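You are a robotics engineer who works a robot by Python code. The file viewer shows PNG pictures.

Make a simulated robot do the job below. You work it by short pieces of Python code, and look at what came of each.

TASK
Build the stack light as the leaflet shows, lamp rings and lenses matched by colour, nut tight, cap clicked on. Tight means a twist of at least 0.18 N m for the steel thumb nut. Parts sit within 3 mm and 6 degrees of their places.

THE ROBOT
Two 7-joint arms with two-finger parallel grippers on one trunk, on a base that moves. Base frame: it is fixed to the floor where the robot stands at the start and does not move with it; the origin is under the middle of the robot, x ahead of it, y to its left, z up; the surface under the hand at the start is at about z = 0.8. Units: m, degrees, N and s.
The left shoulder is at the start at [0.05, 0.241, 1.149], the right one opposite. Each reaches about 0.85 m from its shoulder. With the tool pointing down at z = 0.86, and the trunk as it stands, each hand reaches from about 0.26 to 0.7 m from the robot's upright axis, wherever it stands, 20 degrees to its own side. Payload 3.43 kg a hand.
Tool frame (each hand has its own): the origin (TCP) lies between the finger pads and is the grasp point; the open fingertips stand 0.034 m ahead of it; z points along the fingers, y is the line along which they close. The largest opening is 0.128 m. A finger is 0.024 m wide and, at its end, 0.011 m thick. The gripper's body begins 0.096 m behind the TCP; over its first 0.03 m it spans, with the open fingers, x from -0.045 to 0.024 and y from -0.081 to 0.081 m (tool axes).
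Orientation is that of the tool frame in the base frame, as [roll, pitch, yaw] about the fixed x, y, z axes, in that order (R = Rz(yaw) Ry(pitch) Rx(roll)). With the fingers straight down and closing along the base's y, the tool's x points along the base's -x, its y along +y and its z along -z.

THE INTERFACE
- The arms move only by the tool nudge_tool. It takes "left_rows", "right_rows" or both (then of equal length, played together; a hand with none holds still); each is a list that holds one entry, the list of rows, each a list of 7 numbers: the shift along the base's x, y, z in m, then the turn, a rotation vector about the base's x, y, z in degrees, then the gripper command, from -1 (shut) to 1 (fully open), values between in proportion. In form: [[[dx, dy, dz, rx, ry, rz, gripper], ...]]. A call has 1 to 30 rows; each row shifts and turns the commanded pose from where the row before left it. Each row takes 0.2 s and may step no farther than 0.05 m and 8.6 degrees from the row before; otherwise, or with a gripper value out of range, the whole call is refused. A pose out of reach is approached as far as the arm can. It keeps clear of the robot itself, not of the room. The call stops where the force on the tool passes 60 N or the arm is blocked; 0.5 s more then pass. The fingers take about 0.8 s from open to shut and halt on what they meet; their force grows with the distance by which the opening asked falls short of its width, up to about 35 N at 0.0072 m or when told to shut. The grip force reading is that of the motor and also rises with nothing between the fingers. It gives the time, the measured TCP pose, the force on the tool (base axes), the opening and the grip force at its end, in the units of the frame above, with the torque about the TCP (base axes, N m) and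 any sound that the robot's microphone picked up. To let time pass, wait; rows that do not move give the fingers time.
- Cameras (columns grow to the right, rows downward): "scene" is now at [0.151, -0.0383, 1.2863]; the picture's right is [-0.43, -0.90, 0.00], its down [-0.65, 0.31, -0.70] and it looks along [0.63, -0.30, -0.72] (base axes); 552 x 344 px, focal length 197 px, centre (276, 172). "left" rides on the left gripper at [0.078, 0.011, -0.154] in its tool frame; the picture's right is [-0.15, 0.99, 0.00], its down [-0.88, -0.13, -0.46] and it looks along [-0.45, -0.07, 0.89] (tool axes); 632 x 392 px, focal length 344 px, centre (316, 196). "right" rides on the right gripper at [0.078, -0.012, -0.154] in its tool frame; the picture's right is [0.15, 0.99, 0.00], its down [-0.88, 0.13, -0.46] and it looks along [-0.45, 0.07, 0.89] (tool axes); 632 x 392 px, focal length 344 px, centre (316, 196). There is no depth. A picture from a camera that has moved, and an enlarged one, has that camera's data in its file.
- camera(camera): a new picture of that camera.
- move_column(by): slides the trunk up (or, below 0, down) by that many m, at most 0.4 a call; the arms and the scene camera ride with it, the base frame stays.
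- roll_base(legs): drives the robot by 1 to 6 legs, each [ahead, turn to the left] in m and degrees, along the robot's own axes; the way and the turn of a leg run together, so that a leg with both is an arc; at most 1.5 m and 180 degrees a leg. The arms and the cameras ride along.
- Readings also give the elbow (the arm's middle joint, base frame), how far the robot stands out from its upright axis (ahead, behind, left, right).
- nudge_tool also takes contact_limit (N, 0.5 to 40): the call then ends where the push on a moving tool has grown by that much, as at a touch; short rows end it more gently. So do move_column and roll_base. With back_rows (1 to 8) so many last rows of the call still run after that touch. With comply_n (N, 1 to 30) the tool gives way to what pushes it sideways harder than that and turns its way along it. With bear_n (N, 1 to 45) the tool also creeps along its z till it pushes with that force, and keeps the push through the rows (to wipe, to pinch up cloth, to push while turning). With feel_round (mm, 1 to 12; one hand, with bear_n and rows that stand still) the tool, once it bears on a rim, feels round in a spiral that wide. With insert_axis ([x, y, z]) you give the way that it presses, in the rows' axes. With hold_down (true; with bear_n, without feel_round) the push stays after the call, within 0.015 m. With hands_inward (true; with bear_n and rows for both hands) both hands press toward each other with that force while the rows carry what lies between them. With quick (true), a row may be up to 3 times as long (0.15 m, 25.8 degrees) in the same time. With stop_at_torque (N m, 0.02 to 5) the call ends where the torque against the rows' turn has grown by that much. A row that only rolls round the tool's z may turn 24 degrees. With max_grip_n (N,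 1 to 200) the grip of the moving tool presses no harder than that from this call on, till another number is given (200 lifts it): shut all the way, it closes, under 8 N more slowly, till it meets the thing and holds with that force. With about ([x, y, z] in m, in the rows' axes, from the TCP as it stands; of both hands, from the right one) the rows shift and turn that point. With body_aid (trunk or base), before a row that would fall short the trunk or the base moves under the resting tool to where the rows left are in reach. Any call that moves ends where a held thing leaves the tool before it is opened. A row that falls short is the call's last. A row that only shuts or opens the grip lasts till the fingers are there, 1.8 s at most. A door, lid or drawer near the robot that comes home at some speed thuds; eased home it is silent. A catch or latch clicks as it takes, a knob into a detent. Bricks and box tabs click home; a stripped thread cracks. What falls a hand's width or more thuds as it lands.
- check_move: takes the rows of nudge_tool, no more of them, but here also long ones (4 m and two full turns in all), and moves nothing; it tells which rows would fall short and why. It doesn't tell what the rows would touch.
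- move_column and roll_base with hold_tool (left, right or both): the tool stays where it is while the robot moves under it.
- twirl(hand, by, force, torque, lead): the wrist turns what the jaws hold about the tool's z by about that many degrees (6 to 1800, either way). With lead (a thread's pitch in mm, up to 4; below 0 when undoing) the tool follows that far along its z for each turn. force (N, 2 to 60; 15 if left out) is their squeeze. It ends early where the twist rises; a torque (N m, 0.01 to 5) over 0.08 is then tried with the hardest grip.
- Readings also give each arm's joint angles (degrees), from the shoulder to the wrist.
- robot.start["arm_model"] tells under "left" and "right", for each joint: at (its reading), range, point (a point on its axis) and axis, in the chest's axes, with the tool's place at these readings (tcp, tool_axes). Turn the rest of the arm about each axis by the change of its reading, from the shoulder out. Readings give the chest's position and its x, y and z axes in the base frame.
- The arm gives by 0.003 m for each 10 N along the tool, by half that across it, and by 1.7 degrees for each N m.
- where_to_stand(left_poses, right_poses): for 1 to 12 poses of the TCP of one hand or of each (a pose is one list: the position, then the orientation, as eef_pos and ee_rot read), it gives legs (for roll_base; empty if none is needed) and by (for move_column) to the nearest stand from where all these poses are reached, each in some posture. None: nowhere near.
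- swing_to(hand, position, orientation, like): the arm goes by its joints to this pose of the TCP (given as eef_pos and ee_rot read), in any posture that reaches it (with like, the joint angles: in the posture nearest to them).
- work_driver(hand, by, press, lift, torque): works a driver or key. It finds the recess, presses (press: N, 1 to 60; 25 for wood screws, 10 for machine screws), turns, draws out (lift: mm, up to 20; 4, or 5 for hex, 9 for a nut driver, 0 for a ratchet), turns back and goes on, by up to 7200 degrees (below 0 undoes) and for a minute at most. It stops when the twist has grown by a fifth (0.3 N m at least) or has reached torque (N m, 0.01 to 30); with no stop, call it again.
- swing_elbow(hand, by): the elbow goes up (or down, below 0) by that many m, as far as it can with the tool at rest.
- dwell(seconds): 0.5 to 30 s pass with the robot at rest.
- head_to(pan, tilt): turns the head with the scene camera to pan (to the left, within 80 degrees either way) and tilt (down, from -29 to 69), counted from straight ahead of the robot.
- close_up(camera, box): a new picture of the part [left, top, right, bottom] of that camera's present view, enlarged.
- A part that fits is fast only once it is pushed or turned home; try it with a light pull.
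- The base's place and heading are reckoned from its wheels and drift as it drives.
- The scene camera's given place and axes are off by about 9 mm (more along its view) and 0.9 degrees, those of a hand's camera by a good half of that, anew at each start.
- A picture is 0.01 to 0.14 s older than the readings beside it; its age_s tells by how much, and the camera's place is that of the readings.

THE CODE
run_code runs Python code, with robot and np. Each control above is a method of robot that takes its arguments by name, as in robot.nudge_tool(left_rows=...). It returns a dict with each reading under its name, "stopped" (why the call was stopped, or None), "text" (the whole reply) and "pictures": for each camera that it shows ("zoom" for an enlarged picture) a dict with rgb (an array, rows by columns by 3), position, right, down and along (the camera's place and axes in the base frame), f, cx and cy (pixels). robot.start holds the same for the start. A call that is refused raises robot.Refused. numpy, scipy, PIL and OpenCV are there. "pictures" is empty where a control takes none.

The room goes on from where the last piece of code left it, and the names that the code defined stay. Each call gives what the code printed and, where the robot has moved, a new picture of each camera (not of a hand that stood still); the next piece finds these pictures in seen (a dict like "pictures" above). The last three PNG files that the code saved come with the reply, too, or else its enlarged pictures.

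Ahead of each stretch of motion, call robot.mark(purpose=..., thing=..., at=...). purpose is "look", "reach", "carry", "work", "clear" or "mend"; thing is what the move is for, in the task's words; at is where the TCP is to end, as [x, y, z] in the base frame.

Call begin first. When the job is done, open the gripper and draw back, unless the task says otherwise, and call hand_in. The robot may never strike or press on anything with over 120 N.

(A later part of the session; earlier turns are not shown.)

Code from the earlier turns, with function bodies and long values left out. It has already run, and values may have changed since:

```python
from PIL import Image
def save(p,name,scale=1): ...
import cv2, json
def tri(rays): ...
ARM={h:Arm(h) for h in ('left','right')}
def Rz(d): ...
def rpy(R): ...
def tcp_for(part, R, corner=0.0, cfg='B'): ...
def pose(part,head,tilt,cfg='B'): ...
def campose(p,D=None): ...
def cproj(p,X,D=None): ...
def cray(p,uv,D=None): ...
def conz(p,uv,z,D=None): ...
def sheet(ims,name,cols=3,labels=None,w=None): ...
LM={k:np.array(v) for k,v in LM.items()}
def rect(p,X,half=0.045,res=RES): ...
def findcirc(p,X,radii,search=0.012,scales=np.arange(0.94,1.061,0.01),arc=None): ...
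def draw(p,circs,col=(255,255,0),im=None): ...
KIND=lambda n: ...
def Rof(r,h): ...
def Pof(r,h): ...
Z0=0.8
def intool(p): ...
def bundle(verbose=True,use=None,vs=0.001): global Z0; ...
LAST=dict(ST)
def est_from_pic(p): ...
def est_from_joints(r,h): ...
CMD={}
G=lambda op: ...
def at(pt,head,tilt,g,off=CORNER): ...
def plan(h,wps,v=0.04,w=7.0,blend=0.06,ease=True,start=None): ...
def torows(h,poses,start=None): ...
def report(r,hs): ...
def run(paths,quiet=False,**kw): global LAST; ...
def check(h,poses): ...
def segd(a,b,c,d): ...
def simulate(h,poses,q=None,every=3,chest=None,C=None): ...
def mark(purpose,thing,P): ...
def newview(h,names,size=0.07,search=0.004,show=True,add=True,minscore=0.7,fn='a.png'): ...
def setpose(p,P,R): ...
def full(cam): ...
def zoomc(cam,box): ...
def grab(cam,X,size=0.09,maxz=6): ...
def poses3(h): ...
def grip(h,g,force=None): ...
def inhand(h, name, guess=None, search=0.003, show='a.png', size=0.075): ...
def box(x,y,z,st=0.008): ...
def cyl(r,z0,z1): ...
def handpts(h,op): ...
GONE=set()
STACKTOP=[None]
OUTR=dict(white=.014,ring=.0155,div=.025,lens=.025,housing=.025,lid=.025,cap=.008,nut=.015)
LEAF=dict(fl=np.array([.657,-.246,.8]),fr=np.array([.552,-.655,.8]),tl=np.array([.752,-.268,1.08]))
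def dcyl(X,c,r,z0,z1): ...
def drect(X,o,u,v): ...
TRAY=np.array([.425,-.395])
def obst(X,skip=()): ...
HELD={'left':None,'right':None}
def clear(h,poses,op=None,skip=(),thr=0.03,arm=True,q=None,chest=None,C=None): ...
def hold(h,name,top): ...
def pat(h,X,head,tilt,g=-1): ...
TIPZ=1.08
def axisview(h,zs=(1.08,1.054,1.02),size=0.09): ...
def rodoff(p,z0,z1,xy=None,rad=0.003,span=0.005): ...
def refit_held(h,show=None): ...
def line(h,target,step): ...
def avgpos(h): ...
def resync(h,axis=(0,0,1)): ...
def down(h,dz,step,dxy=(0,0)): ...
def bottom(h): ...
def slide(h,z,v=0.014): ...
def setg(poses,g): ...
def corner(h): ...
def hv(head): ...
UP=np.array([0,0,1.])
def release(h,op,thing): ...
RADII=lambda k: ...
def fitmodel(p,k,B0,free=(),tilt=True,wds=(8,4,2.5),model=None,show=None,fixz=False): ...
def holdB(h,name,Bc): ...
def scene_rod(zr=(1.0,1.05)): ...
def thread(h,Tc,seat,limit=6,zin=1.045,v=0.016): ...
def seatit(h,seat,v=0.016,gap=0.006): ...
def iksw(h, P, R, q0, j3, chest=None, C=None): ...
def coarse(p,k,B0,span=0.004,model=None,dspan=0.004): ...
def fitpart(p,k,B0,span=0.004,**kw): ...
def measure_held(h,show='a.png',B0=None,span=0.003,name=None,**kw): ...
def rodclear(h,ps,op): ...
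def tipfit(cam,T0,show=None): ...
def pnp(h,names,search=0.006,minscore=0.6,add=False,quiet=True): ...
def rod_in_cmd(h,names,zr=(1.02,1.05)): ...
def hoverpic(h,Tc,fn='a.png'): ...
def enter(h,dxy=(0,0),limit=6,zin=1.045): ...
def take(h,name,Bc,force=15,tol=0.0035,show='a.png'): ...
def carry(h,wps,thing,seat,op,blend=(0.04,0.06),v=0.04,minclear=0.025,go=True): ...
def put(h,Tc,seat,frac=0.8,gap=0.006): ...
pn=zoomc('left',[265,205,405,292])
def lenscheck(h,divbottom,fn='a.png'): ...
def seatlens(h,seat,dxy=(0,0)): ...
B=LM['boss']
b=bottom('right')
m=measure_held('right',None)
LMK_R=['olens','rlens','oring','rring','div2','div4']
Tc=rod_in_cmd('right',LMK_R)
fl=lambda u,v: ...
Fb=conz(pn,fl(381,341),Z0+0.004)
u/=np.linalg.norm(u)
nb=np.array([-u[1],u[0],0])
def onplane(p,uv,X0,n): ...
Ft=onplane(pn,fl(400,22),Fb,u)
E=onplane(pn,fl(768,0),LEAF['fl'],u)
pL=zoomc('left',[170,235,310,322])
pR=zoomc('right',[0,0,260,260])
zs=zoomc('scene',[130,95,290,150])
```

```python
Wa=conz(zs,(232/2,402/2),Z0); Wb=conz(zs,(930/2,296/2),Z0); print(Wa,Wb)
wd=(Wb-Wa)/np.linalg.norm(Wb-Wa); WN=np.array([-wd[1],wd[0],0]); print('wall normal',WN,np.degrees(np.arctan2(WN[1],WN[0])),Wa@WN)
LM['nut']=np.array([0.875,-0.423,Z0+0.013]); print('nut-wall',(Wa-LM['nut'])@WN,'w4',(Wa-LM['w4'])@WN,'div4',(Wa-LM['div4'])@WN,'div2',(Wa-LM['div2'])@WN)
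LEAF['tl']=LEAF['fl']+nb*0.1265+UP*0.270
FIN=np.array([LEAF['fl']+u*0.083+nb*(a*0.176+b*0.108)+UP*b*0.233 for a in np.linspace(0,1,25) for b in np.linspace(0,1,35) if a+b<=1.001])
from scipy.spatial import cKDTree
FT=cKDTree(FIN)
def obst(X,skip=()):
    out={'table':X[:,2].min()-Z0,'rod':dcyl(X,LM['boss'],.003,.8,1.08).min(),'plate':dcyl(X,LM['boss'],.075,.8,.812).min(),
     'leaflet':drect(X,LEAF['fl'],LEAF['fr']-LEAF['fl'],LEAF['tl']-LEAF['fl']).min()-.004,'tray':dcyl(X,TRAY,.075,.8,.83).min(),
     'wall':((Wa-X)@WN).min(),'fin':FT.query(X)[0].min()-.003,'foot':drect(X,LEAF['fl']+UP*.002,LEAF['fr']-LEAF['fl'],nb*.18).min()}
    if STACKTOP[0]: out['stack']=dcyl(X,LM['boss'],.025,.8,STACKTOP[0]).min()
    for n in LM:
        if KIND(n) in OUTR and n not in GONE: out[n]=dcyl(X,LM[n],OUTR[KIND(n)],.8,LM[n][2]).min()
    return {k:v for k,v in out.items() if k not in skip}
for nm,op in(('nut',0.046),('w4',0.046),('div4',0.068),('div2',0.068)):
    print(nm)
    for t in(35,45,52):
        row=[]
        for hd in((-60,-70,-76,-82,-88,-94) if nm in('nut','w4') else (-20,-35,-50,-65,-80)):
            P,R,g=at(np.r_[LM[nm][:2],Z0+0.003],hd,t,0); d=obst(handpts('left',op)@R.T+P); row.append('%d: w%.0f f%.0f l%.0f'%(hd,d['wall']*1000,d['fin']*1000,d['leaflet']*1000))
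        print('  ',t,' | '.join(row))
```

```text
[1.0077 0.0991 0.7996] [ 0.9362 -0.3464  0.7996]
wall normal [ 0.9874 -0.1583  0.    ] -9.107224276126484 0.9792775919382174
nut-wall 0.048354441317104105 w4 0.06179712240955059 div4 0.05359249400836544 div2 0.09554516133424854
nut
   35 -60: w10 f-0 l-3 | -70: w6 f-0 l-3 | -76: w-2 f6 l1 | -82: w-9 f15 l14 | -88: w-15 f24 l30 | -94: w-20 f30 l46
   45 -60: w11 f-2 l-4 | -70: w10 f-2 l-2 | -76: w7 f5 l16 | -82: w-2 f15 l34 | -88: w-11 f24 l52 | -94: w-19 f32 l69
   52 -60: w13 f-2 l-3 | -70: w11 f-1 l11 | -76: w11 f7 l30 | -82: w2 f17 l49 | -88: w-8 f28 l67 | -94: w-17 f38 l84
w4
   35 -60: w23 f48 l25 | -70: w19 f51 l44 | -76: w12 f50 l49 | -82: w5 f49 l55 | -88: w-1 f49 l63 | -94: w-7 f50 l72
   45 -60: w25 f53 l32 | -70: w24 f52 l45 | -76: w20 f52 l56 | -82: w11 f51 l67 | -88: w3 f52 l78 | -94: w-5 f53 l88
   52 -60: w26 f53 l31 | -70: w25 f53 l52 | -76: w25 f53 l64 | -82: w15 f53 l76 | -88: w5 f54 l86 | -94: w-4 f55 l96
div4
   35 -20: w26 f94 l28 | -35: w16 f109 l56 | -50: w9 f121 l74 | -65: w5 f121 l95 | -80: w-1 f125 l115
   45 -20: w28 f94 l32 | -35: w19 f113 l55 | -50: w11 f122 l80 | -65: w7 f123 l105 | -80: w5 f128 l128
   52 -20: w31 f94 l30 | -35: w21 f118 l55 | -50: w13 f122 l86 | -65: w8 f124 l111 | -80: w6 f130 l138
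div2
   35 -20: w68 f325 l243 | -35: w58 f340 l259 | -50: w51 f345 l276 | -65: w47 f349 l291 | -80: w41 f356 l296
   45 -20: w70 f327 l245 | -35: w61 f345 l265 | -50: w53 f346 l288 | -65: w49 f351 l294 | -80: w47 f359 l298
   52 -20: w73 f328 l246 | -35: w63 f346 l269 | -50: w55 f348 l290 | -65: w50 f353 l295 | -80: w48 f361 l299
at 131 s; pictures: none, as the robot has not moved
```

```python
STACKTOP[0]=0.9215; HELD['right']=None
c=corner('right')
psR=setg(plan('right',[at(c-hv(30)*0.055+UP*0.002,30,45,-1),at([0.45,-0.29,0.95],32,45,-1)],blend=[0.025],v=0.03),G(0.05))
clear('right',psR,thr=0.04); check('right',psR)
release('right',0.05,'white spacer')
mark('clear','white spacer',psR[-1][0])
r=run({'right':psR})
mark('reach','green lens',CMD['left']['P'])
m=take('left','glens',LM['glens'],force=12)
```

```text
9 rows; near: {'rod': (0.021, 0), 'stack': (0.016, 0)}
   ik err 0.0224 q end [  46.   97.  -49.  132.  -94.   40. -168.] min [  46.   54.  -57.  132. -130.   40. -168.] max [  58.   97.  -49.  140.  -94.   72. -137.] elbow [ 0.044 -0.551  1.174]
9 rows: every row is in reach
t 131.8 stopped: None
left_mean force: [0.12, -0.11, 0.23] | right_mean force: [-0.06, -0.11, 0.26] | right joints allow a turn about the tool's z of: [360.0, -40.0]
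right pos [ 0.4886 -0.1258  0.9692] -cmd mm [ 0.5 -1.  -0.3] rot [-0.01 -0.12 -0.07] F [0.0, 0.1, 0.1] M [-0.03, 0.03, -0.01] open 0.0503 gf 0.0
   q [58.3, 51.8, -57.4, 129.8, -130.1, 72.4, -138.8] elbow [0.2293, -0.472, 1.0546] chest [-0.0, 0.0003, 1.1508]
t 134.0 stopped: None
right joints allow a turn about the tool's z of: [340.0, 0.0]
right pos [ 0.4373 -0.3016  0.981 ] -cmd mm [ 0.5 -3.4 -1.5] rot [ 0.28 -0.18  0.04] F [0.3, -0.7, 0.0] M [-0.03, 0.0, -0.02] open 0.0503 gf 0.2
   q [48.6, 96.8, -51.3, 131.6, -92.9, 40.0, -173.4] elbow [0.04, -0.5524, 1.1742] chest [-0.0, 0.0003, 1.1509]
part at [0.5673 0.0328 0.7998] off mm [ 0.16 -0.72  0.13] tilt [0.21 0.11] inl 0.96 rms 0.22 []
corner-part mm [-0.2  0.7  9.9]
t 136.2 stopped: None
left_mean force: [0.12, 0.05, 0.12] | right_mean force: [-0.05, -0.02, 0.21] | left joints allow a turn about the tool's z of: [280.0, -180.0]
left pos [0.5546 0.0401 0.8437] -cmd mm [-1.6  0.3  0.3] rot [-0.13  0.08 -0.03] F [0.1, 0.1, -0.8] M [-0.02, -0.02, -0.02] open 0.049 gf 9.7
   q [100.0, 24.1, -126.5, 102.3, 43.5, -36.2, 80.1] elbow [0.3358, 0.3516, 1.1898] chest [-0.0, 0.0003, 1.1509]
part at [0.5676 0.0333 0.7997] off mm [ 0.29  0.49 -0.06] tilt [0.22 0.07] inl 0.93 rms 0.2 []
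at 136 s; pictures: scene, right, left, a.png
```

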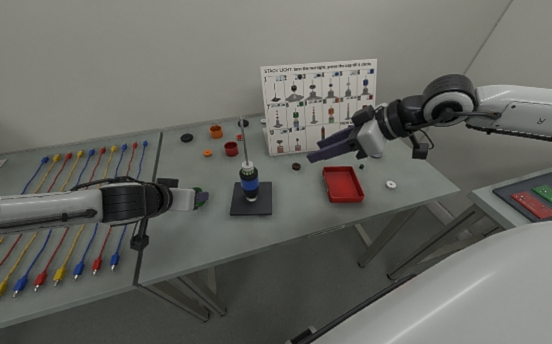

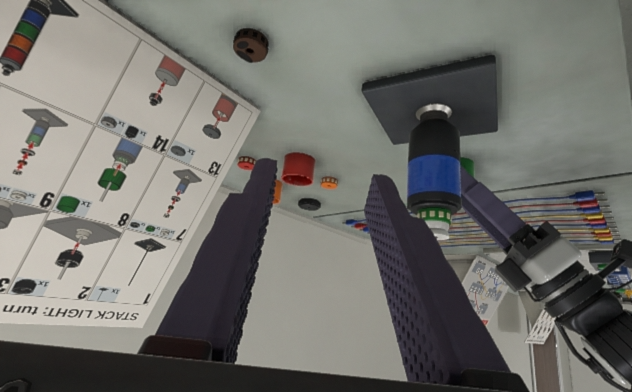

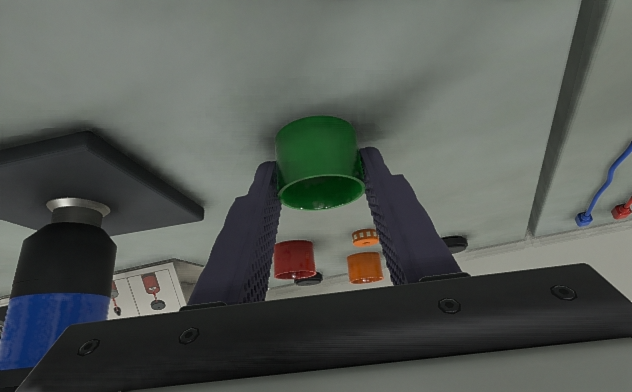

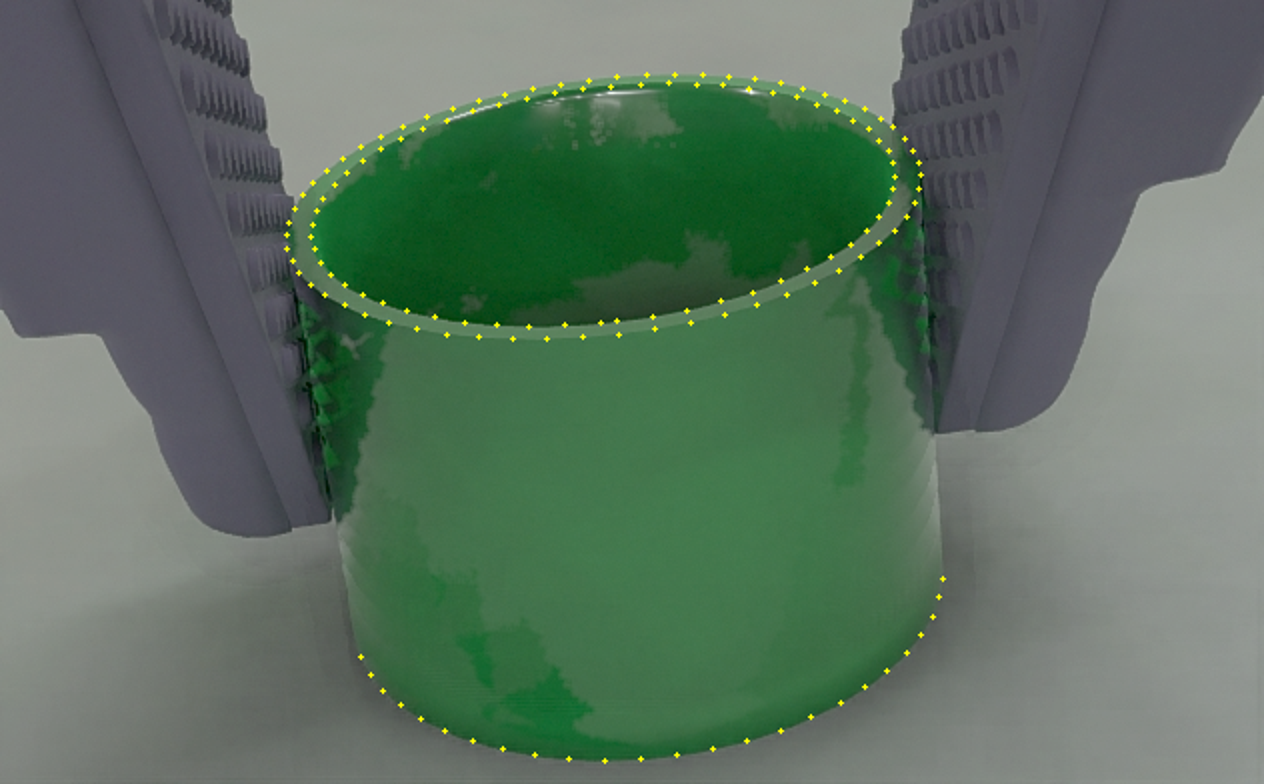

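```python
B=LM['boss']; b=bottom('left')
ps=plan('left',[pat('left',b+[0,-0.005,0.07],-32,40),pat('left',[0.545,-0.02,1.125],-45,40),pat('left',[B[0],B[1],1.13],-50,40),pat('left',[B[0],B[1],0.930],-50,40)],blend=[0.04,0.05,0.035],v=0.03)
clear('left',ps,op=0.05,thr=0.03); rc=rodclear('left',ps,0.05); print(rc)
print([tuple(((P+R@HELD['left']['off']-np.r_[B[:2],1.08])*1000).round(0).tolist()) for P,R,g in ps][8:17])
assert min(rc)>0.02
mark('carry','green lens onto the divider',pat('left',[B[0],B[1],0.9175],-50,40)[0])
r=run({'left':ps})
m,md=lenscheck('left',0.9055)
```

```text
23 rows; near: {'table': (0.022, 0), 'rod': (0.022, 22), 'stack': (0.018, 22), 'part-rod': (0.022, 22), 'part-stack': (0.009, 22)}
   ik err 0.0002 q end [ 124.    4. -127.  101.   82.  -24.   59.] min [ 102.    4. -127.   90.   46.  -51.   24.] max [ 132.   25. -106.  106.  115.  -24.   79.] elbow [0.314 0.249 1.314]
[0.114, 0.113, 0.112, 0.11, 0.105, 0.099, 0.093, 0.088, 0.083, 0.078, 0.079, 0.075, 0.066, 0.06, 0.054, 0.034, 0.022, 0.022, 0.022, 0.022, 0.022, 0.022, 0.022]
[(51.0, 115.0, -45.0), (48.0, 110.0, -16.0), (45.0, 103.0, 12.0), (38.0, 87.0, 35.0), (27.0, 62.0, 46.0), (16.0, 36.0, 48.0), (4.0, 10.0, 42.0), (0.0, 0.0, 16.0), (0.0, 0.0, -13.0)]
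t 141.2 stopped: None
left joints allow a turn about the tool's z of: [230.0, -170.0]
left pos [ 0.4935 -0.1067  0.9726] -cmd mm [-0.1  1.7 -1.1] rot [-0.18  0.05 -0.13] F [0.4, -0.1, -0.5] M [-0.01, 0.02, 0.02] open 0.0488 gf 10.4
   q [118.2, 8.6, -120.3, 101.8, 78.2, -30.9, 56.1] elbow [0.33, 0.2692, 1.2882] chest [0.0001, -0.0005, 1.1513]
part at [ 0.5018 -0.1181  0.9302] off mm [-0.3   0.33  0.17] tilt [0.29 0.08] inl 0.91 rms 0.25 []
divider seen at [ 0.5016 -0.1195  0.9066] off nominal [-0.47 -1.05  1.15] inl 0.92
rod side -1.25 [0.7953 0.6062 0.    ] 0.96
readings [ 0.2  0.8 -0.9] lens-nominal axis [-0.3   0.33 24.67]
at 141 s; pictures: scene, left, a.png
```

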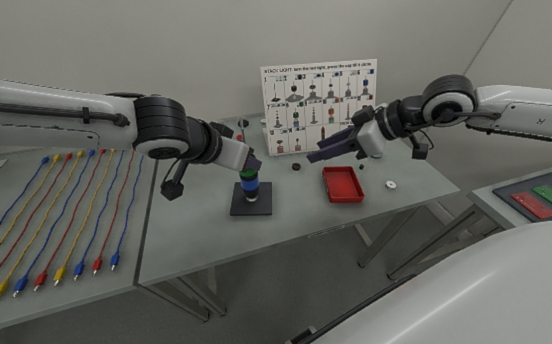

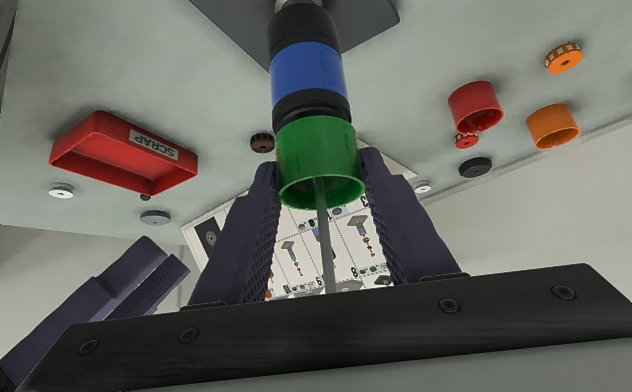

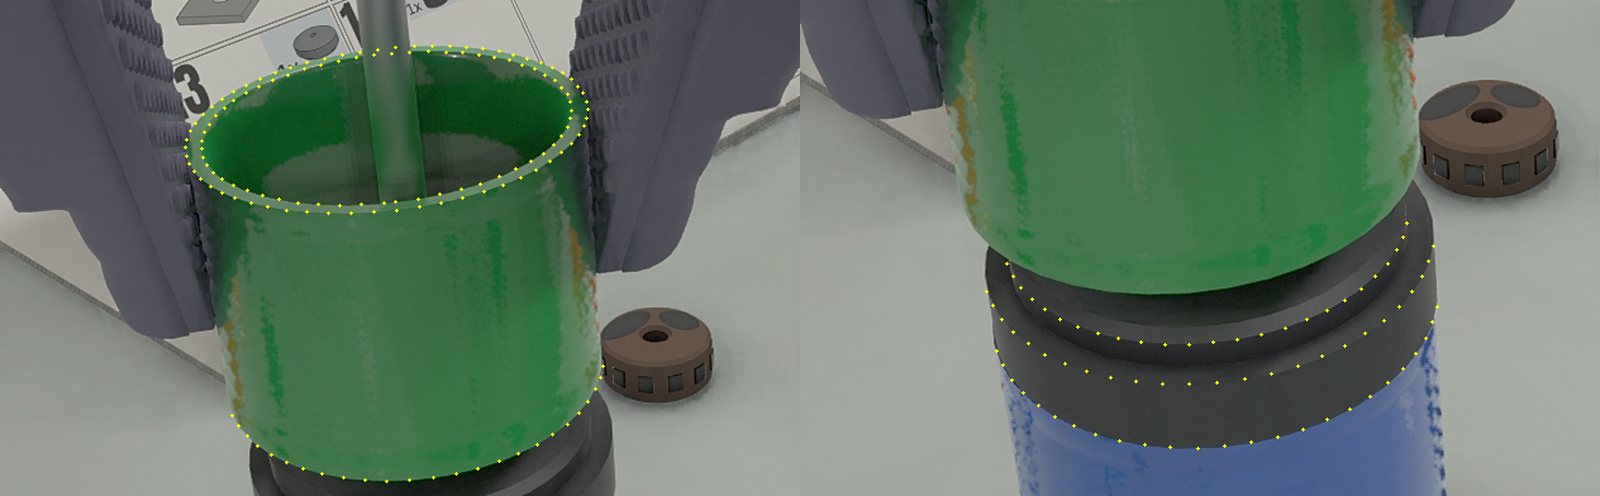

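```python
seatlens('left',0.9175,dxy=(md['B']-m['B'])[:2]*0.9)
full('left'); pw=zoomc('left',[100,190,260,300]); Image.fromarray(draw(pw,[])).resize((1264,784)).save('b.png')
full('scene'); psw=zoomc('scene',[380,0,552,200]); Image.fromarray(draw(psw,[])).resize((1104,688)).save('c.png')
```

```text
t 143.3 stopped: stopped in row 6 (left hand): the force on the tool changed by as much as was asked; the commanded pose now lies on the row's line, as far along as the tool got
left joints allow a turn about the tool's z of: [360.0, -170.0] | stopped in row 6 (left hand): the force on the tool changed by as much as was asked; the commanded pose now lies on the row's line, as far along as the tool got
left pos [ 0.4935 -0.109   0.96  ] -cmd mm [0.1 0.6 1.3] rot [-0.18  0.05 -0.13] F [0.2, -0.1, 0.9] M [-0.03, -0.01, 0.0] open 0.0488 gf 10.1
   q [116.6, 8.1, -120.7, 101.6, 75.1, -30.8, 58.3] elbow [0.3309, 0.2701, 1.2793] chest [0.0001, -0.0004, 1.1512]
resync by [0.1 0.8 2.3]
part at [ 0.5017 -0.1194  0.9175] off mm [ 0.06 -0.07 -0.05] tilt [0.32 0.14] inl 0.93 rms 0.25 []
seat error mm -0.03
scene rod offset mm 0.15 0.93
at 143 s; pictures: scene, left, a.png, b.png, c.png
```

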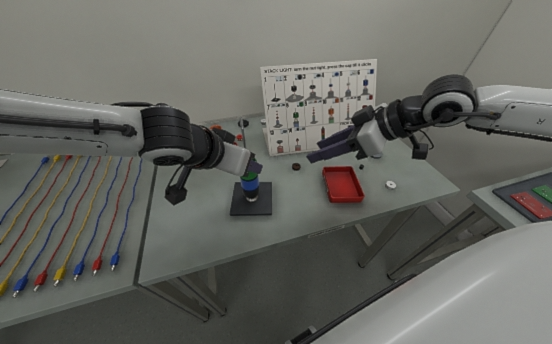

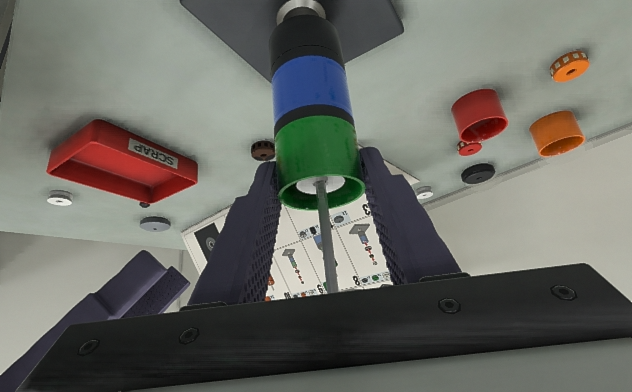

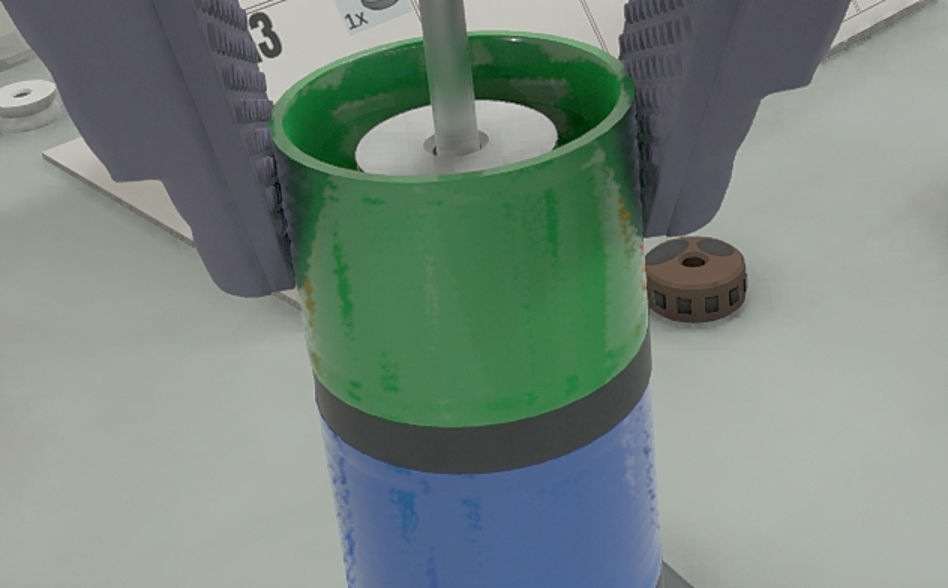

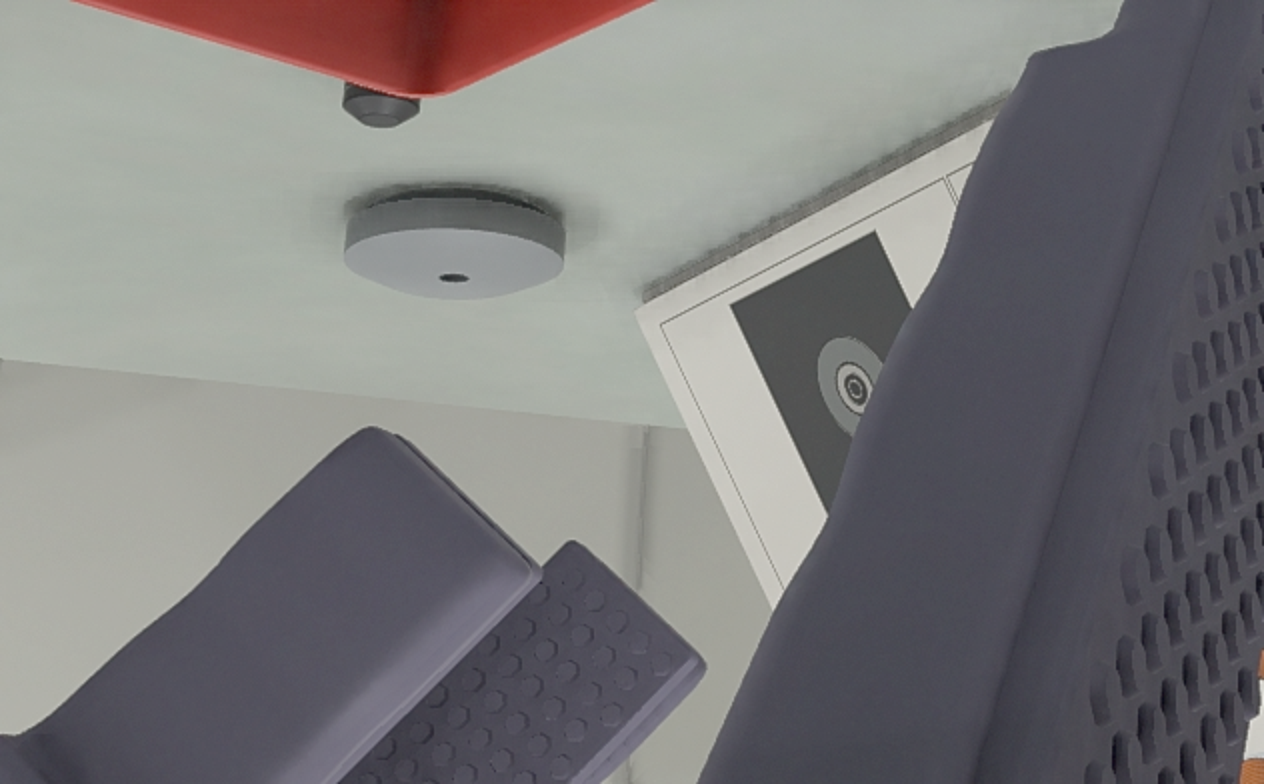

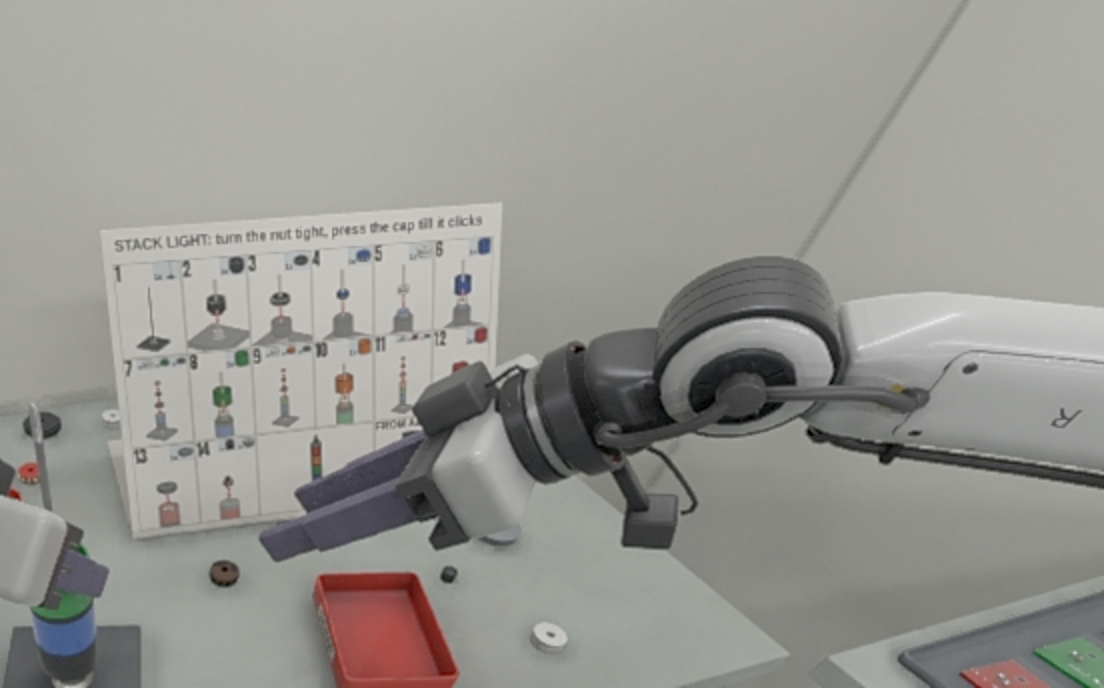

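```python
def azline(p,uvs):
    o,d=cray(p,np.array(uvs)/2.); a=np.arctan2(d[:,1],d[:,0]); print(np.degrees(a)); a=a.mean(); return np.r_[o[:2],0],np.array([np.cos(a),np.sin(a),0])
Cn,e=tri([azline(pw,[(646,430),(640,585),(631,778)]),azline(psw,[(966,2),(882,130),(800,256)])]); print('room corner',Cn,'normal coord',Cn@WN,'table back edge',Wa@WN)
zz=zoomc('scene',[400,60,510,170]); im=draw(zz,[]); im=cv2.resize(im,(1104,688))
Pt=avgpos('right'); X=handpts('right',0.05)@CMD['right']['R'].T+Pt
for a,b_ in cproj(zz,X[::3])*2: cv2.circle(im,(int(a),int(b_)),1,(255,255,0),-1)
Image.fromarray(im).save('a.png')
q=np.radians(LAST['right_joint angles']); J=ARM['right'].fk(q)[2]+np.array(LAST['chest position']); print(J[5],cproj(psw,J[5])*2, np.linalg.norm(J[5]-campose(psw)[0]),psw['f'])
```

```text
[-76.5929 -76.536  -76.4992]
[-67.7536 -67.7327 -67.7372]
room corner [ 0.7687 -1.5457  0.    ] normal coord 1.0036411117072959 table back edge 0.9792775919382174
[ 0.2951 -0.3895  1.1489] [742.1135 346.6408] 0.4150621688740365 339.2
at 143 s; pictures: a.png
```

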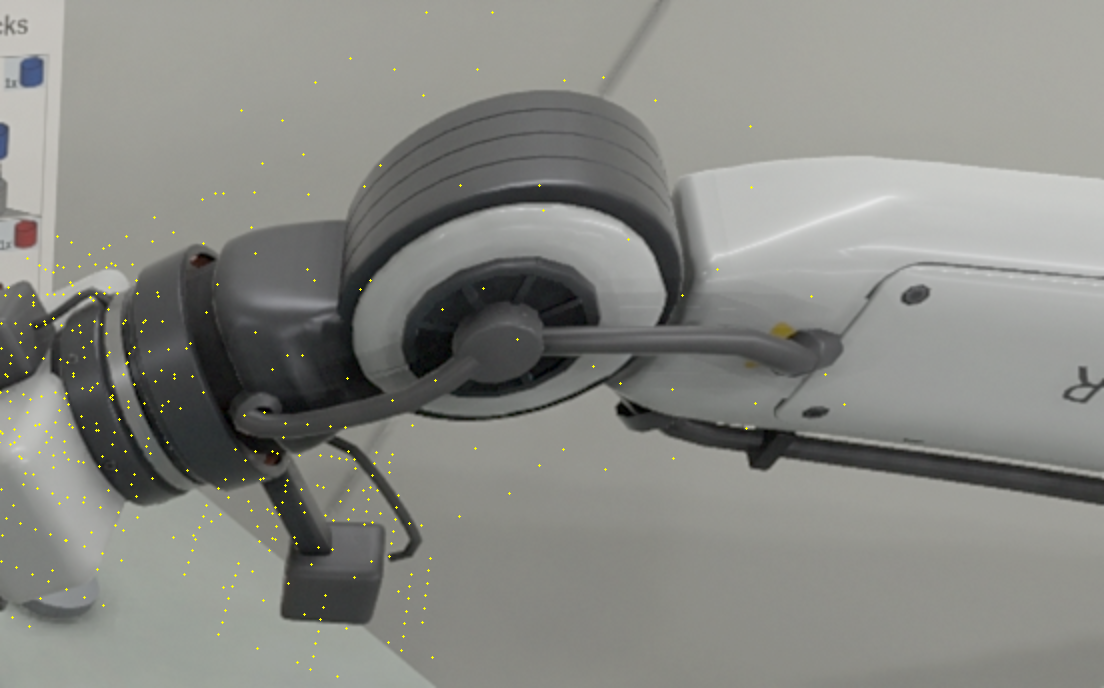

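```python
Wa=Wa+WN*0.016
STACKTOP[0]=0.9535
def frame(bx,by,th,dz): return np.array([bx,by,1.149+dz]),Rz(th)
def armclear(J):
    t=np.linspace(0,1,16)[:,None]; up=obst(J[1]+(J[3]-J[1])*t); fo=obst(J[3]+(J[5]-J[3])*t)
    return {k:min(up[k]-0.065,fo[k]-0.05) for k in('rod','leaflet','wall','table')}
def evalpose(h,pose_,st,j3,q0):
    ch,C=frame(*st); q,e,J=iksw(h,pose_[0],pose_[1],q0,j3,ch,C); return q,e,J
tedge=lambda x,y:0.365-(x*0.988-y*0.155)
for st in [(0.15,0,-45,-0.1),(0.15,0,-60,-0.1),(0.15,0,-75,-0.1),(0.15,0,-90,-0.1),(0.16,-0.04,-60,-0.1),(0.16,-0.04,-75,-0.1),(0.16,-0.08,-60,-0.1),(0.17,0,-65,-0.1),(0.16,-0.04,-60,0),(0.16,-0.04,-75,0)]:
    out=[]
    for hd,t in((-78,45),(-82,45),(-80,50)):
        ps_=at(np.r_[LM['nut'][:2],Z0+0.003],hd,t,0); ch,C=frame(*st); Wr=ps_[0]-ps_[1][:,2]*0.236; sh=ch+C@np.array([.05,.241,0])
        q,e,J=evalpose('left',ps_,st,-90,[80,50,-90,40,100,-30,0]); d=armclear(J)
        out.append('d%.3f j4 %.0f e%.3f rod%.0f lf%.0f'%(np.linalg.norm(Wr-sh),q[3],e,d['rod']*1000,d['leaflet']*1000))
    print(st,'edge %.3f'%tedge(*st[:2]),' | '.join(out))
for hd,t in((-78,45),(-82,45),(-80,50),(-84,50)):
    P,R,g=at(np.r_[LM['nut'][:2],Z0+0.003],hd,t,0); d=obst(handpts('left',0.044)@R.T+P); print(hd,t,{k:round(float(d[k]),3) for k in('wall','fin','leaflet','foot')})
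```

```text
(0.15, 0, -45, -0.1) edge 0.217 d0.615 j4 8 e0.003 rod40 lf20 | d0.623 j4 8 e0.010 rod44 lf27 | d0.608 j4 19 e0.000 rod74 lf41
(0.15, 0, -60, -0.1) edge 0.217 d0.558 j4 56 e0.000 rod100 lf32 | d0.567 j4 51 e0.000 rod97 lf42 | d0.552 j4 58 e0.000 rod108 lf49
(0.15, 0, -75, -0.1) edge 0.217 d0.514 j4 73 e0.000 rod68 lf33 | d0.523 j4 70 e0.000 rod66 lf43 | d0.510 j4 75 e0.000 rod72 lf49
(0.15, 0, -90, -0.1) edge 0.217 d0.489 j4 81 e0.000 rod22 lf31 | d0.500 j4 78 e0.000 rod20 lf42 | d0.487 j4 82 e0.000 rod24 lf48
(0.16, -0.04, -60, -0.1) edge 0.201 d0.527 j4 68 e0.000 rod83 lf33 | d0.537 j4 65 e0.000 rod81 lf43 | d0.523 j4 70 e0.000 rod88 lf49
(0.16, -0.04, -75, -0.1) edge 0.201 d0.486 j4 82 e0.000 rod39 lf33 | d0.496 j4 79 e0.000 rod38 lf43 | d0.483 j4 83 e0.000 rod42 lf49
(0.16, -0.08, -60, -0.1) edge 0.195 d0.507 j4 75 e0.000 rod56 lf33 | d0.517 j4 72 e0.000 rod55 lf43 | d0.504 j4 77 e0.000 rod61 lf49
(0.17, 0, -65, -0.1) edge 0.197 d0.525 j4 69 e0.000 rod99 lf33 | d0.534 j4 66 e0.000 rod97 lf44 | d0.520 j4 71 e0.000 rod103 lf49
(0.16, -0.04, -60, 0) edge 0.201 d0.545 j4 61 e0.000 rod83 lf31 | d0.555 j4 57 e0.000 rod81 lf41 | d0.544 j4 62 e0.000 rod87 lf47
(0.16, -0.04, -75, 0) edge 0.201 d0.505 j4 76 e0.000 rod51 lf31 | d0.515 j4 73 e0.000 rod50 lf41 | d0.506 j4 76 e0.000 rod52 lf47
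-78 45 {'wall': 0.02, 'fin': 0.009, 'leaflet': 0.022, 'foot': 0.035}
-82 45 {'wall': 0.014, 'fin': 0.015, 'leaflet': 0.034, 'foot': 0.035}
-80 50 {'wall': 0.02, 'fin': 0.013, 'leaflet': 0.039, 'foot': 0.034}
-84 50 {'wall': 0.013, 'fin': 0.02, 'leaflet': 0.051, 'foot': 0.034}
at 143 s; pictures: none, as the robot has not moved
```

```python
st=(0.155,-0.045,-53,-0.04); ch,C=frame(*st); B=LM['boss']
P={ 'rodtop':at([B[0],B[1],1.10],-140,45,0),'rodlow':at([B[0],B[1],0.955],-140,45,0),'rodlow-130':at([B[0],B[1],0.955],-130,45,0)}
for n,hd in(('div2',-60),('oring',-80),('olens',-65),('div4',-55),('rring',-75),('w4',-70),('rlens',-85),('nut',-81)): P[n]=at(np.r_[LM[n][:2],Z0+0.004],hd,45,0)
P['twirl']=at([B[0],B[1],1.06],-140,0,0,off=np.array([0,0,0.034]))
for n,ps_ in P.items():
    row=[]
    for j3 in(-70,-95,-120):
        q,e,J=iksw('left',ps_[0],ps_[1],[90,80,j3,80,100,-50,0],j3,ch,C); d=armclear(J); row.append('%s e%.3f rod%.0f lf%.0f'%(q.round(0).astype(int).tolist(),e,d['rod']*1000,d['leaflet']*1000))
    print(n,' | '.join(row))
print()
for n,ps_ in dict(wR=at(np.r_[LM['wR'][:2],.802],-25,45,0),lid=at(np.r_[LM['lid'][:2],.805],-30,45,0),cap=at([.46,-.499,.805],-40,45,0),rodtop=at([B[0],B[1],1.10],40,45,0),rodlow=at([B[0],B[1],0.98],40,45,0),hold=at([B[0],B[1],0.84],30,45,0)).items():
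    row=[]
    for j3 in(-50,-75,-100):
        q,e,J=iksw('right',ps_[0],ps_[1],[80,10,j3,80,-110,50,-140],j3,ch,C); Jc=(J-ch)@C; row.append('%s e%.3f elb%s wr%s'%(q.round(0).astype(int).tolist(),e,Jc[3].round(2),Jc[5].round(2)))
    print(n,' | '.join(row))
```

```text
rodtop [112, 91, -70, 122, 147, -91, -38] e0.000 rod152 lf329 | [138, 91, -95, 122, 147, -92, -37] e0.000 rod152 lf329 | [163, 91, -120, 122, 147, -92, -37] e0.000 rod152 lf329
rodlow [79, 105, -70, 134, 138, -71, -63] e0.000 rod144 lf265 | [108, 104, -95, 134, 133, -77, -57] e0.000 rod144 lf265 | [138, 107, -120, 134, 129, -83, -51] e0.000 rod144 lf265
rodlow-130 [79, 112, -70, 139, 136, -65, -56] e0.000 rod144 lf294 | [111, 111, -95, 139, 129, -73, -47] e0.000 rod144 lf294 | [144, 115, -120, 139, 123, -84, -39] e0.000 rod144 lf294
div2 [24, 111, -70, 91, 186, -23, -94] e0.000 rod152 lf392 | [66, 109, -95, 91, 142, -28, -61] e0.000 rod152 lf392 | [112, 115, -120, 91, 110, -42, -42] e0.000 rod152 lf392
oring [20, 118, -70, 111, 195, -24, -116] e0.000 rod152 lf352 | [63, 115, -95, 111, 142, -28, -72] e0.000 rod152 lf352 | [111, 123, -120, 111, 108, -49, -50] e0.000 rod152 lf352
olens [43, 100, -70, 98, 121, -21, -35] e0.000 rod152 lf282 | [73, 99, -95, 98, 112, -25, -30] e0.000 rod152 lf282 | [103, 101, -120, 98, 104, -31, -26] e0.000 rod152 lf282
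div4 [57, 78, -70, 92, 69, -34, 20] e0.000 rod147 lf143 | [78, 79, -95, 92, 70, -30, 23] e0.000 rod146 lf143 | [99, 77, -120, 92, 72, -25, 26] e0.000 rod145 lf143
rring [49, 93, -70, 105, 101, -25, -20] e0.000 rod152 lf209 | [75, 93, -95, 105, 100, -26, -20] e0.000 rod152 lf209 | [101, 93, -120, 105, 99, -28, -19] e0.000 rod152 lf209
w4 [62, 65, -70, 79, 85, -38, -7] e0.000 rod131 lf87 | [80, 66, -95, 79, 93, -30, -6] e0.000 rod130 lf87 | [97, 64, -120, 79, 105, -22, -9] e0.000 rod128 lf87
rlens [38, 107, -70, 115, 137, -20, -61] e0.000 rod152 lf269 | [70, 105, -95, 115, 119, -27, -47] e0.000 rod152 lf269 | [103, 109, -120, 115, 106, -36, -39] e0.000 rod152 lf269
nut [70, 44, -70, 51, 98, -45, -33] e0.000 rod83 lf38 | [81, 45, -95, 51, 118, -37, -37] e0.000 rod82 lf37 | [92, 42, -120, 51, 144, -31, -47] e0.000 rod78 lf35
twirl [118, 59, -70, 127, 131, -113, -7] e0.000 rod131 lf324 | [140, 60, -95, 127, 134, -105, -16] e0.000 rod143 lf347 | [162, 56, -120, 127, 138, -96, -25] e0.000 rod150 lf356

wR [36, 49, -50, 124, -144, 65, -146] e0.000 elb[ 0.19 -0.46 -0.17] wr[ 0.35 -0.22 -0.11] | [57, 56, -75, 124, -144, 56, -132] e0.000 elb[ 0.21 -0.49 -0.1 ] wr[ 0.35 -0.22 -0.11] | [79, 56, -100, 124, -145, 49, -119] e0.000 elb[ 0.24 -0.49 -0.04] wr[ 0.35 -0.22 -0.11]
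lid [49, 22, -50, 90, -149, 66, -154] e0.000 elb[ 0.28 -0.34 -0.18] wr[ 0.49 -0.14 -0.1 ] | [66, 30, -75, 90, -139, 56, -138] e0.000 elb[ 0.31 -0.38 -0.11] wr[ 0.49 -0.14 -0.1 ] | [84, 31, -100, 90, -133, 45, -123] e0.000 elb[ 0.32 -0.38 -0.03] wr[ 0.49 -0.14 -0.1 ]
cap [36, 15, -50, 112, -171, 88, -137] e0.000 elb[ 0.24 -0.31 -0.24] wr[ 0.37 -0.07 -0.1 ] | [58, 26, -75, 112, -158, 81, -114] e0.000 elb[ 0.3  -0.36 -0.15] wr[ 0.37 -0.07 -0.1 ] | [81, 27, -100, 112, -149, 71, -95] e0.000 elb[ 0.33 -0.36 -0.05] wr[ 0.37 -0.07 -0.1 ]
rodtop [86, -11, -50, 102, -99, 88, -164] e0.000 elb[ 0.35 -0.16 -0.01] wr[0.28 0.05 0.19] | [114, 3, -75, 102, -73, 56, -167] e0.000 elb[ 0.33 -0.24  0.13] wr[0.28 0.05 0.19] | [141, 4, -100, 102, -33, 33, -190] e0.000 elb[ 0.25 -0.24  0.24] wr[0.28 0.05 0.19]
rodlow [51, -18, -50, 111, -127, 101, -177] e0.000 elb[ 0.28 -0.13 -0.17] wr[0.28 0.05 0.07] | [88, 1, -75, 111, -101, 62, -161] e0.000 elb[ 0.36 -0.23 -0.01] wr[0.28 0.05 0.07] | [120, 2, -100, 111, -78, 28, -161] e0.000 elb[ 0.32 -0.24  0.15] wr[0.28 0.05 0.07]
hold [2, -26, -50, 116, -171, 99, -210] e0.000 elb[ 0.07 -0.09 -0.27] wr[ 0.25  0.05 -0.07] | [48, -1, -75, 116, -139, 75, -163] e0.000 elb[ 0.28 -0.22 -0.2 ] wr[ 0.25  0.05 -0.07] | [85, 0, -100, 116, -130, 48, -133] e0.000 elb[ 0.36 -0.22 -0.03] wr[ 0.25  0.05 -0.07]
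at 143 s; pictures: none, as the robot has not moved
```

```python
HELD['left']=None; c=corner('left')
def arcpts(legs,x=0,y=0,th=0,n=12):
    out=[]
    for a,t in legs:
        for i in range(n):
            th+=t/n/2; x+=a/n*np.cos(np.radians(th)); y+=a/n*np.sin(np.radians(th)); th+=t/n/2; out.append((x,y,th))
    return out
legs=[[0.08,0],[0.08,-52]]; A=arcpts(legs); print(A[-1])
for pk,hd,t in(([0.77,0.08,0.93],-35,40),([0.78,0.06,0.92],-25,45),([0.75,0.10,0.93],-50,40)):
    psL=setg(plan('left',[at(c-hv(-50)*0.06+UP*0.01,-50,40,-1),at([0.60,0.03,0.95],-42,40,-1),at(pk,hd,t,-1)],blend=[0.025,0.05],v=0.04),G(0.072))
    q=clear('left',psL,thr=0.04); P_,R_,_=psL[-1]; qs=[]
    for x,y,th in A:
        ch,C=frame(x,y,th,0); q,e=ARM['left'].ik(C.T@(P_-ch),C.T@R_,q); qs.append(np.r_[np.degrees(q),e*1000])
    print(np.array(qs)[[11,15,19,23]].round(0))
    st_=dict(zip('PRg',psL[-1])); D=LM['div2']
    p2=plan('left',[at(np.r_[D[:2],0.87]-hv(-50)*0.02,-50,45,1),at(np.r_[D[:2],0.805],-50,45,1)],start=st_,v=0.03); q=clear('left',setg(p2,G(.072)),q=q,chest=ch,C=C)
    p3=plan('left',[at(np.r_[D[:2],0.88]-hv(-50)*0.02,-55,45,1),at([0.62,-0.06,1.13],-125,45,1),at([B[0],B[1],1.1],-145,45,1),at([B[0],B[1],0.955],-145,45,1)],start=dict(zip('PRg',p2[-1])),v=0.04); q=clear('left',setg(p3,G(.05)),q=q,chest=ch,C=C)
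    print()
```

```text
(np.float64(0.1494776199018867), np.float64(-0.033886499402142216), -51.999999999999986)
13 rows; near: {'rod': (0.032, 0), 'stack': (0.01, 0)}
   ik err 0.0001 q end [  96.   11. -110.   39.  118.  -44.  -14.] min [  96.   10. -128.   39.   70.  -44.  -14.] max [ 122.   25. -110.  113.  118.  -27.   64.] elbow [0.357 0.283 1.176]
[[ 109.   24. -123.   74.  106.  -32.   12.    0.]
 [ 128.   52. -143.  103.   85.  -30.   36.    0.]
 [ 146.  103. -139.  123.   67.  -64.   26.    0.]
 [ 137.  142. -105.  132.   68.  -86.    5.    0.]]
9 rows; near: {'table': (0.005, 8), 'div2': (0.011, 8)}
   ik err 0.0001 q end [ 152.  131. -137.   95.   72.  -57.  -25.] min [ 138.  131. -137.   95.   68.  -84.  -25.] max [ 152.  141. -107.  130.   73.  -57.    3.] elbow [0.512 0.286 0.97 ]
21 rows; near: {'table': (0.02, 0), 'rod': (0.022, 20), 'stack': (0.001, 20), 'div2': (0.004, 0)}
   ik err 0.0 q end [ 137.  100. -132.  130.  127.  -77.  -63.] min [ 137.   93. -135.   96.   74. -104.  -63.] max [ 153.  131. -109.  130.  142.  -59.  -25.] elbow [0.601 0.279 1.109]

13 rows; near: {'rod': (0.032, 0), 'stack': (0.01, 0)}
   ik err 0.0001 q end [  98.   10. -119.   47.  106.  -31.   13.] min [  98.   10. -128.   47.   70.  -32.   13.] max [ 122.   24. -119.  113.  106.  -27.   64.] elbow [0.357 0.277 1.185]
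[[ 114.   16. -135.   79.   85.  -22.   51.    0.]
 [ 125.   46. -143.  107.   56.  -32.   75.    0.]
 [ 139.   95. -143.  127.   50.  -58.   54.    0.]
 [ 130.  141. -112.  138.   54.  -75.   25.    0.]]
9 rows; near: {'table': (0.005, 8), 'div2': (0.011, 8)}
   ik err 0.0001 q end [ 141.  124. -138.   95.   79.  -47.  -21.] min [ 130.  124. -138.   95.   55.  -72.  -21.] max [ 141.  140. -113.  136.   79.  -47.   21.] elbow [0.523 0.31  1.014]
21 rows; near: {'table': (0.02, 0), 'rod': (0.022, 20), 'stack': (0.001, 20), 'div2': (0.004, 0)}
   ik err 0.0 q end [ 126.   99. -121.  130.  128.  -75.  -64.] min [ 126.   93. -135.   96.   81. -102.  -64.] max [ 141.  124. -100.  130.  142.  -49.  -23.] elbow [0.601 0.281 1.122]

12 rows; near: {'rod': (0.032, 0), 'stack': (0.01, 0)}
   ik err 0.0001 q end [  93.   15. -103.   34.  126.  -53.  -41.] min [  93.   10. -128.   34.   69.  -53.  -41.] max [ 122.   27. -103.  112.  126.  -27.   64.] elbow [0.354 0.303 1.163]
[[ 102.   32. -112.   73.  117.  -40.  -19.    0.]
 [ 118.   65. -126.  101.  101.  -37.   -2.    0.]
 [ 132.  109. -123.  119.   84.  -62.   -2.    0.]
 [ 123.  143.  -97.  126.   87.  -78.  -16.    7.]]
10 rows; near: {'table': (0.005, 9), 'div2': (0.011, 9)}
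   ik err 0.0001 q end [ 141.  124. -138.   95.   79.  -47.  -21.] min [ 124.  124. -138.   95.   79.  -77.  -21.] max [141. 143. -98. 125.  86. -47. -16.] elbow [0.523 0.31  1.015]
21 rows; near: {'table': (0.02, 0), 'rod': (0.022, 20), 'stack': (0.001, 20), 'div2': (0.004, 0)}
   ik err 0.0 q end [ 125.   99. -121.  130.  128.  -75.  -64.] min [ 125.   93. -135.   96.   81. -102.  -64.] max [ 141.  124. -100.  130.  142.  -49.  -23.] elbow [0.601 0.281 1.122]
at 143 s; pictures: none, as the robot has not moved
```

```python
psL=setg(plan('left',[at(c-hv(-50)*0.06+UP*0.01,-50,40,-1),at([0.60,0.02,0.95],-42,42,-1),at([0.775,0.06,0.92],-38,45,-1)],blend=[0.025,0.05],v=0.04),G(0.072))
clear('left',psL,thr=0.04); print(rodclear('left',psL,0.072))
release('left',0.072,'green lens')
mark('reach','black divider',at(np.r_[LM['div2'][:2],0.805],-50,45,0)[0])
r=run({'left':psL})
robot.mark(purpose='look',thing='floor and bench leg before the drive',at=[round(float(x),4) for x in CMD['left']['P']])
LAST=robot.head_to(pan=35,tilt=60); print(LAST['stands out'],LAST['robot x, y, heading'])
p=full('scene'); im=cv2.resize(draw(p,[]),(1380,860),interpolation=cv2.INTER_CUBIC)
for z,col in((0.0,(255,0,0)),(0.3,(0,255,255))):
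    for th in np.arange(-90,120,4):
        X=np.array([0.28*np.cos(np.radians(th)),0.28*np.sin(np.radians(th)),z]); a,b_=cproj(p,X)*2.5
        if abs(a)<3000 and abs(b_)<3000: cv2.circle(im,(int(a),int(b_)),2,col,-1)
Image.fromarray(im).save('a.png')
```

```text
12 rows; near: {'rod': (0.032, 0), 'stack': (0.01, 0)}
   ik err 0.0001 q end [  93.   12. -107.   41.  118.  -38.  -18.] min [  93.   10. -128.   41.   69.  -38.  -18.] max [ 121.   24. -107.  112.  118.  -25.   64.] elbow [0.357 0.289 1.16 ]
[0.032, 0.042, 0.034, 0.04, 0.072, 0.104, 0.132, 0.154, 0.182, 0.207, 0.224, 0.233]
t 144.0 stopped: None
left_mean force: [0.08, 0.21, 0.43] | right_mean force: [0.03, 0.11, -0.11] | left joints allow a turn about the tool's z of: [360.0, -170.0]
left pos [ 0.4934 -0.109   0.9599] -cmd mm [-0.   0.6 -1.1] rot [-0.18  0.05 -0.13] F [-0.3, 0.1, -0.8] M [0.01, -0.01, -0.01] open 0.0719 gf 0.0
   q [116.6, 8.2, -120.7, 101.6, 75.0, -30.8, 58.4] elbow [0.3309, 0.2701, 1.2793] chest [0.0001, -0.0004, 1.1513]
t 147.0 stopped: None
left joints allow a turn about the tool's z of: [150.0, -200.0]
left pos [0.7617 0.0704 0.9522] -cmd mm [-1.   0.8 -0.3] rot [-0.17  0.01  0.06] F [-0.3, -0.5, 0.2] M [0.01, -0.01, -0.01] open 0.0719 gf 0.1
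   q [91.7, 13.1, -103.9, 41.3, 113.8, -38.4, -17.3] elbow [0.3562, 0.2923, 1.1571] chest [0.0, -0.0004, 1.1511]
[0.816, 0.28, 0.361, 0.615] [0.001, 0.0021, -0.0]
at 149 s; pictures: scene, left, a.png
```

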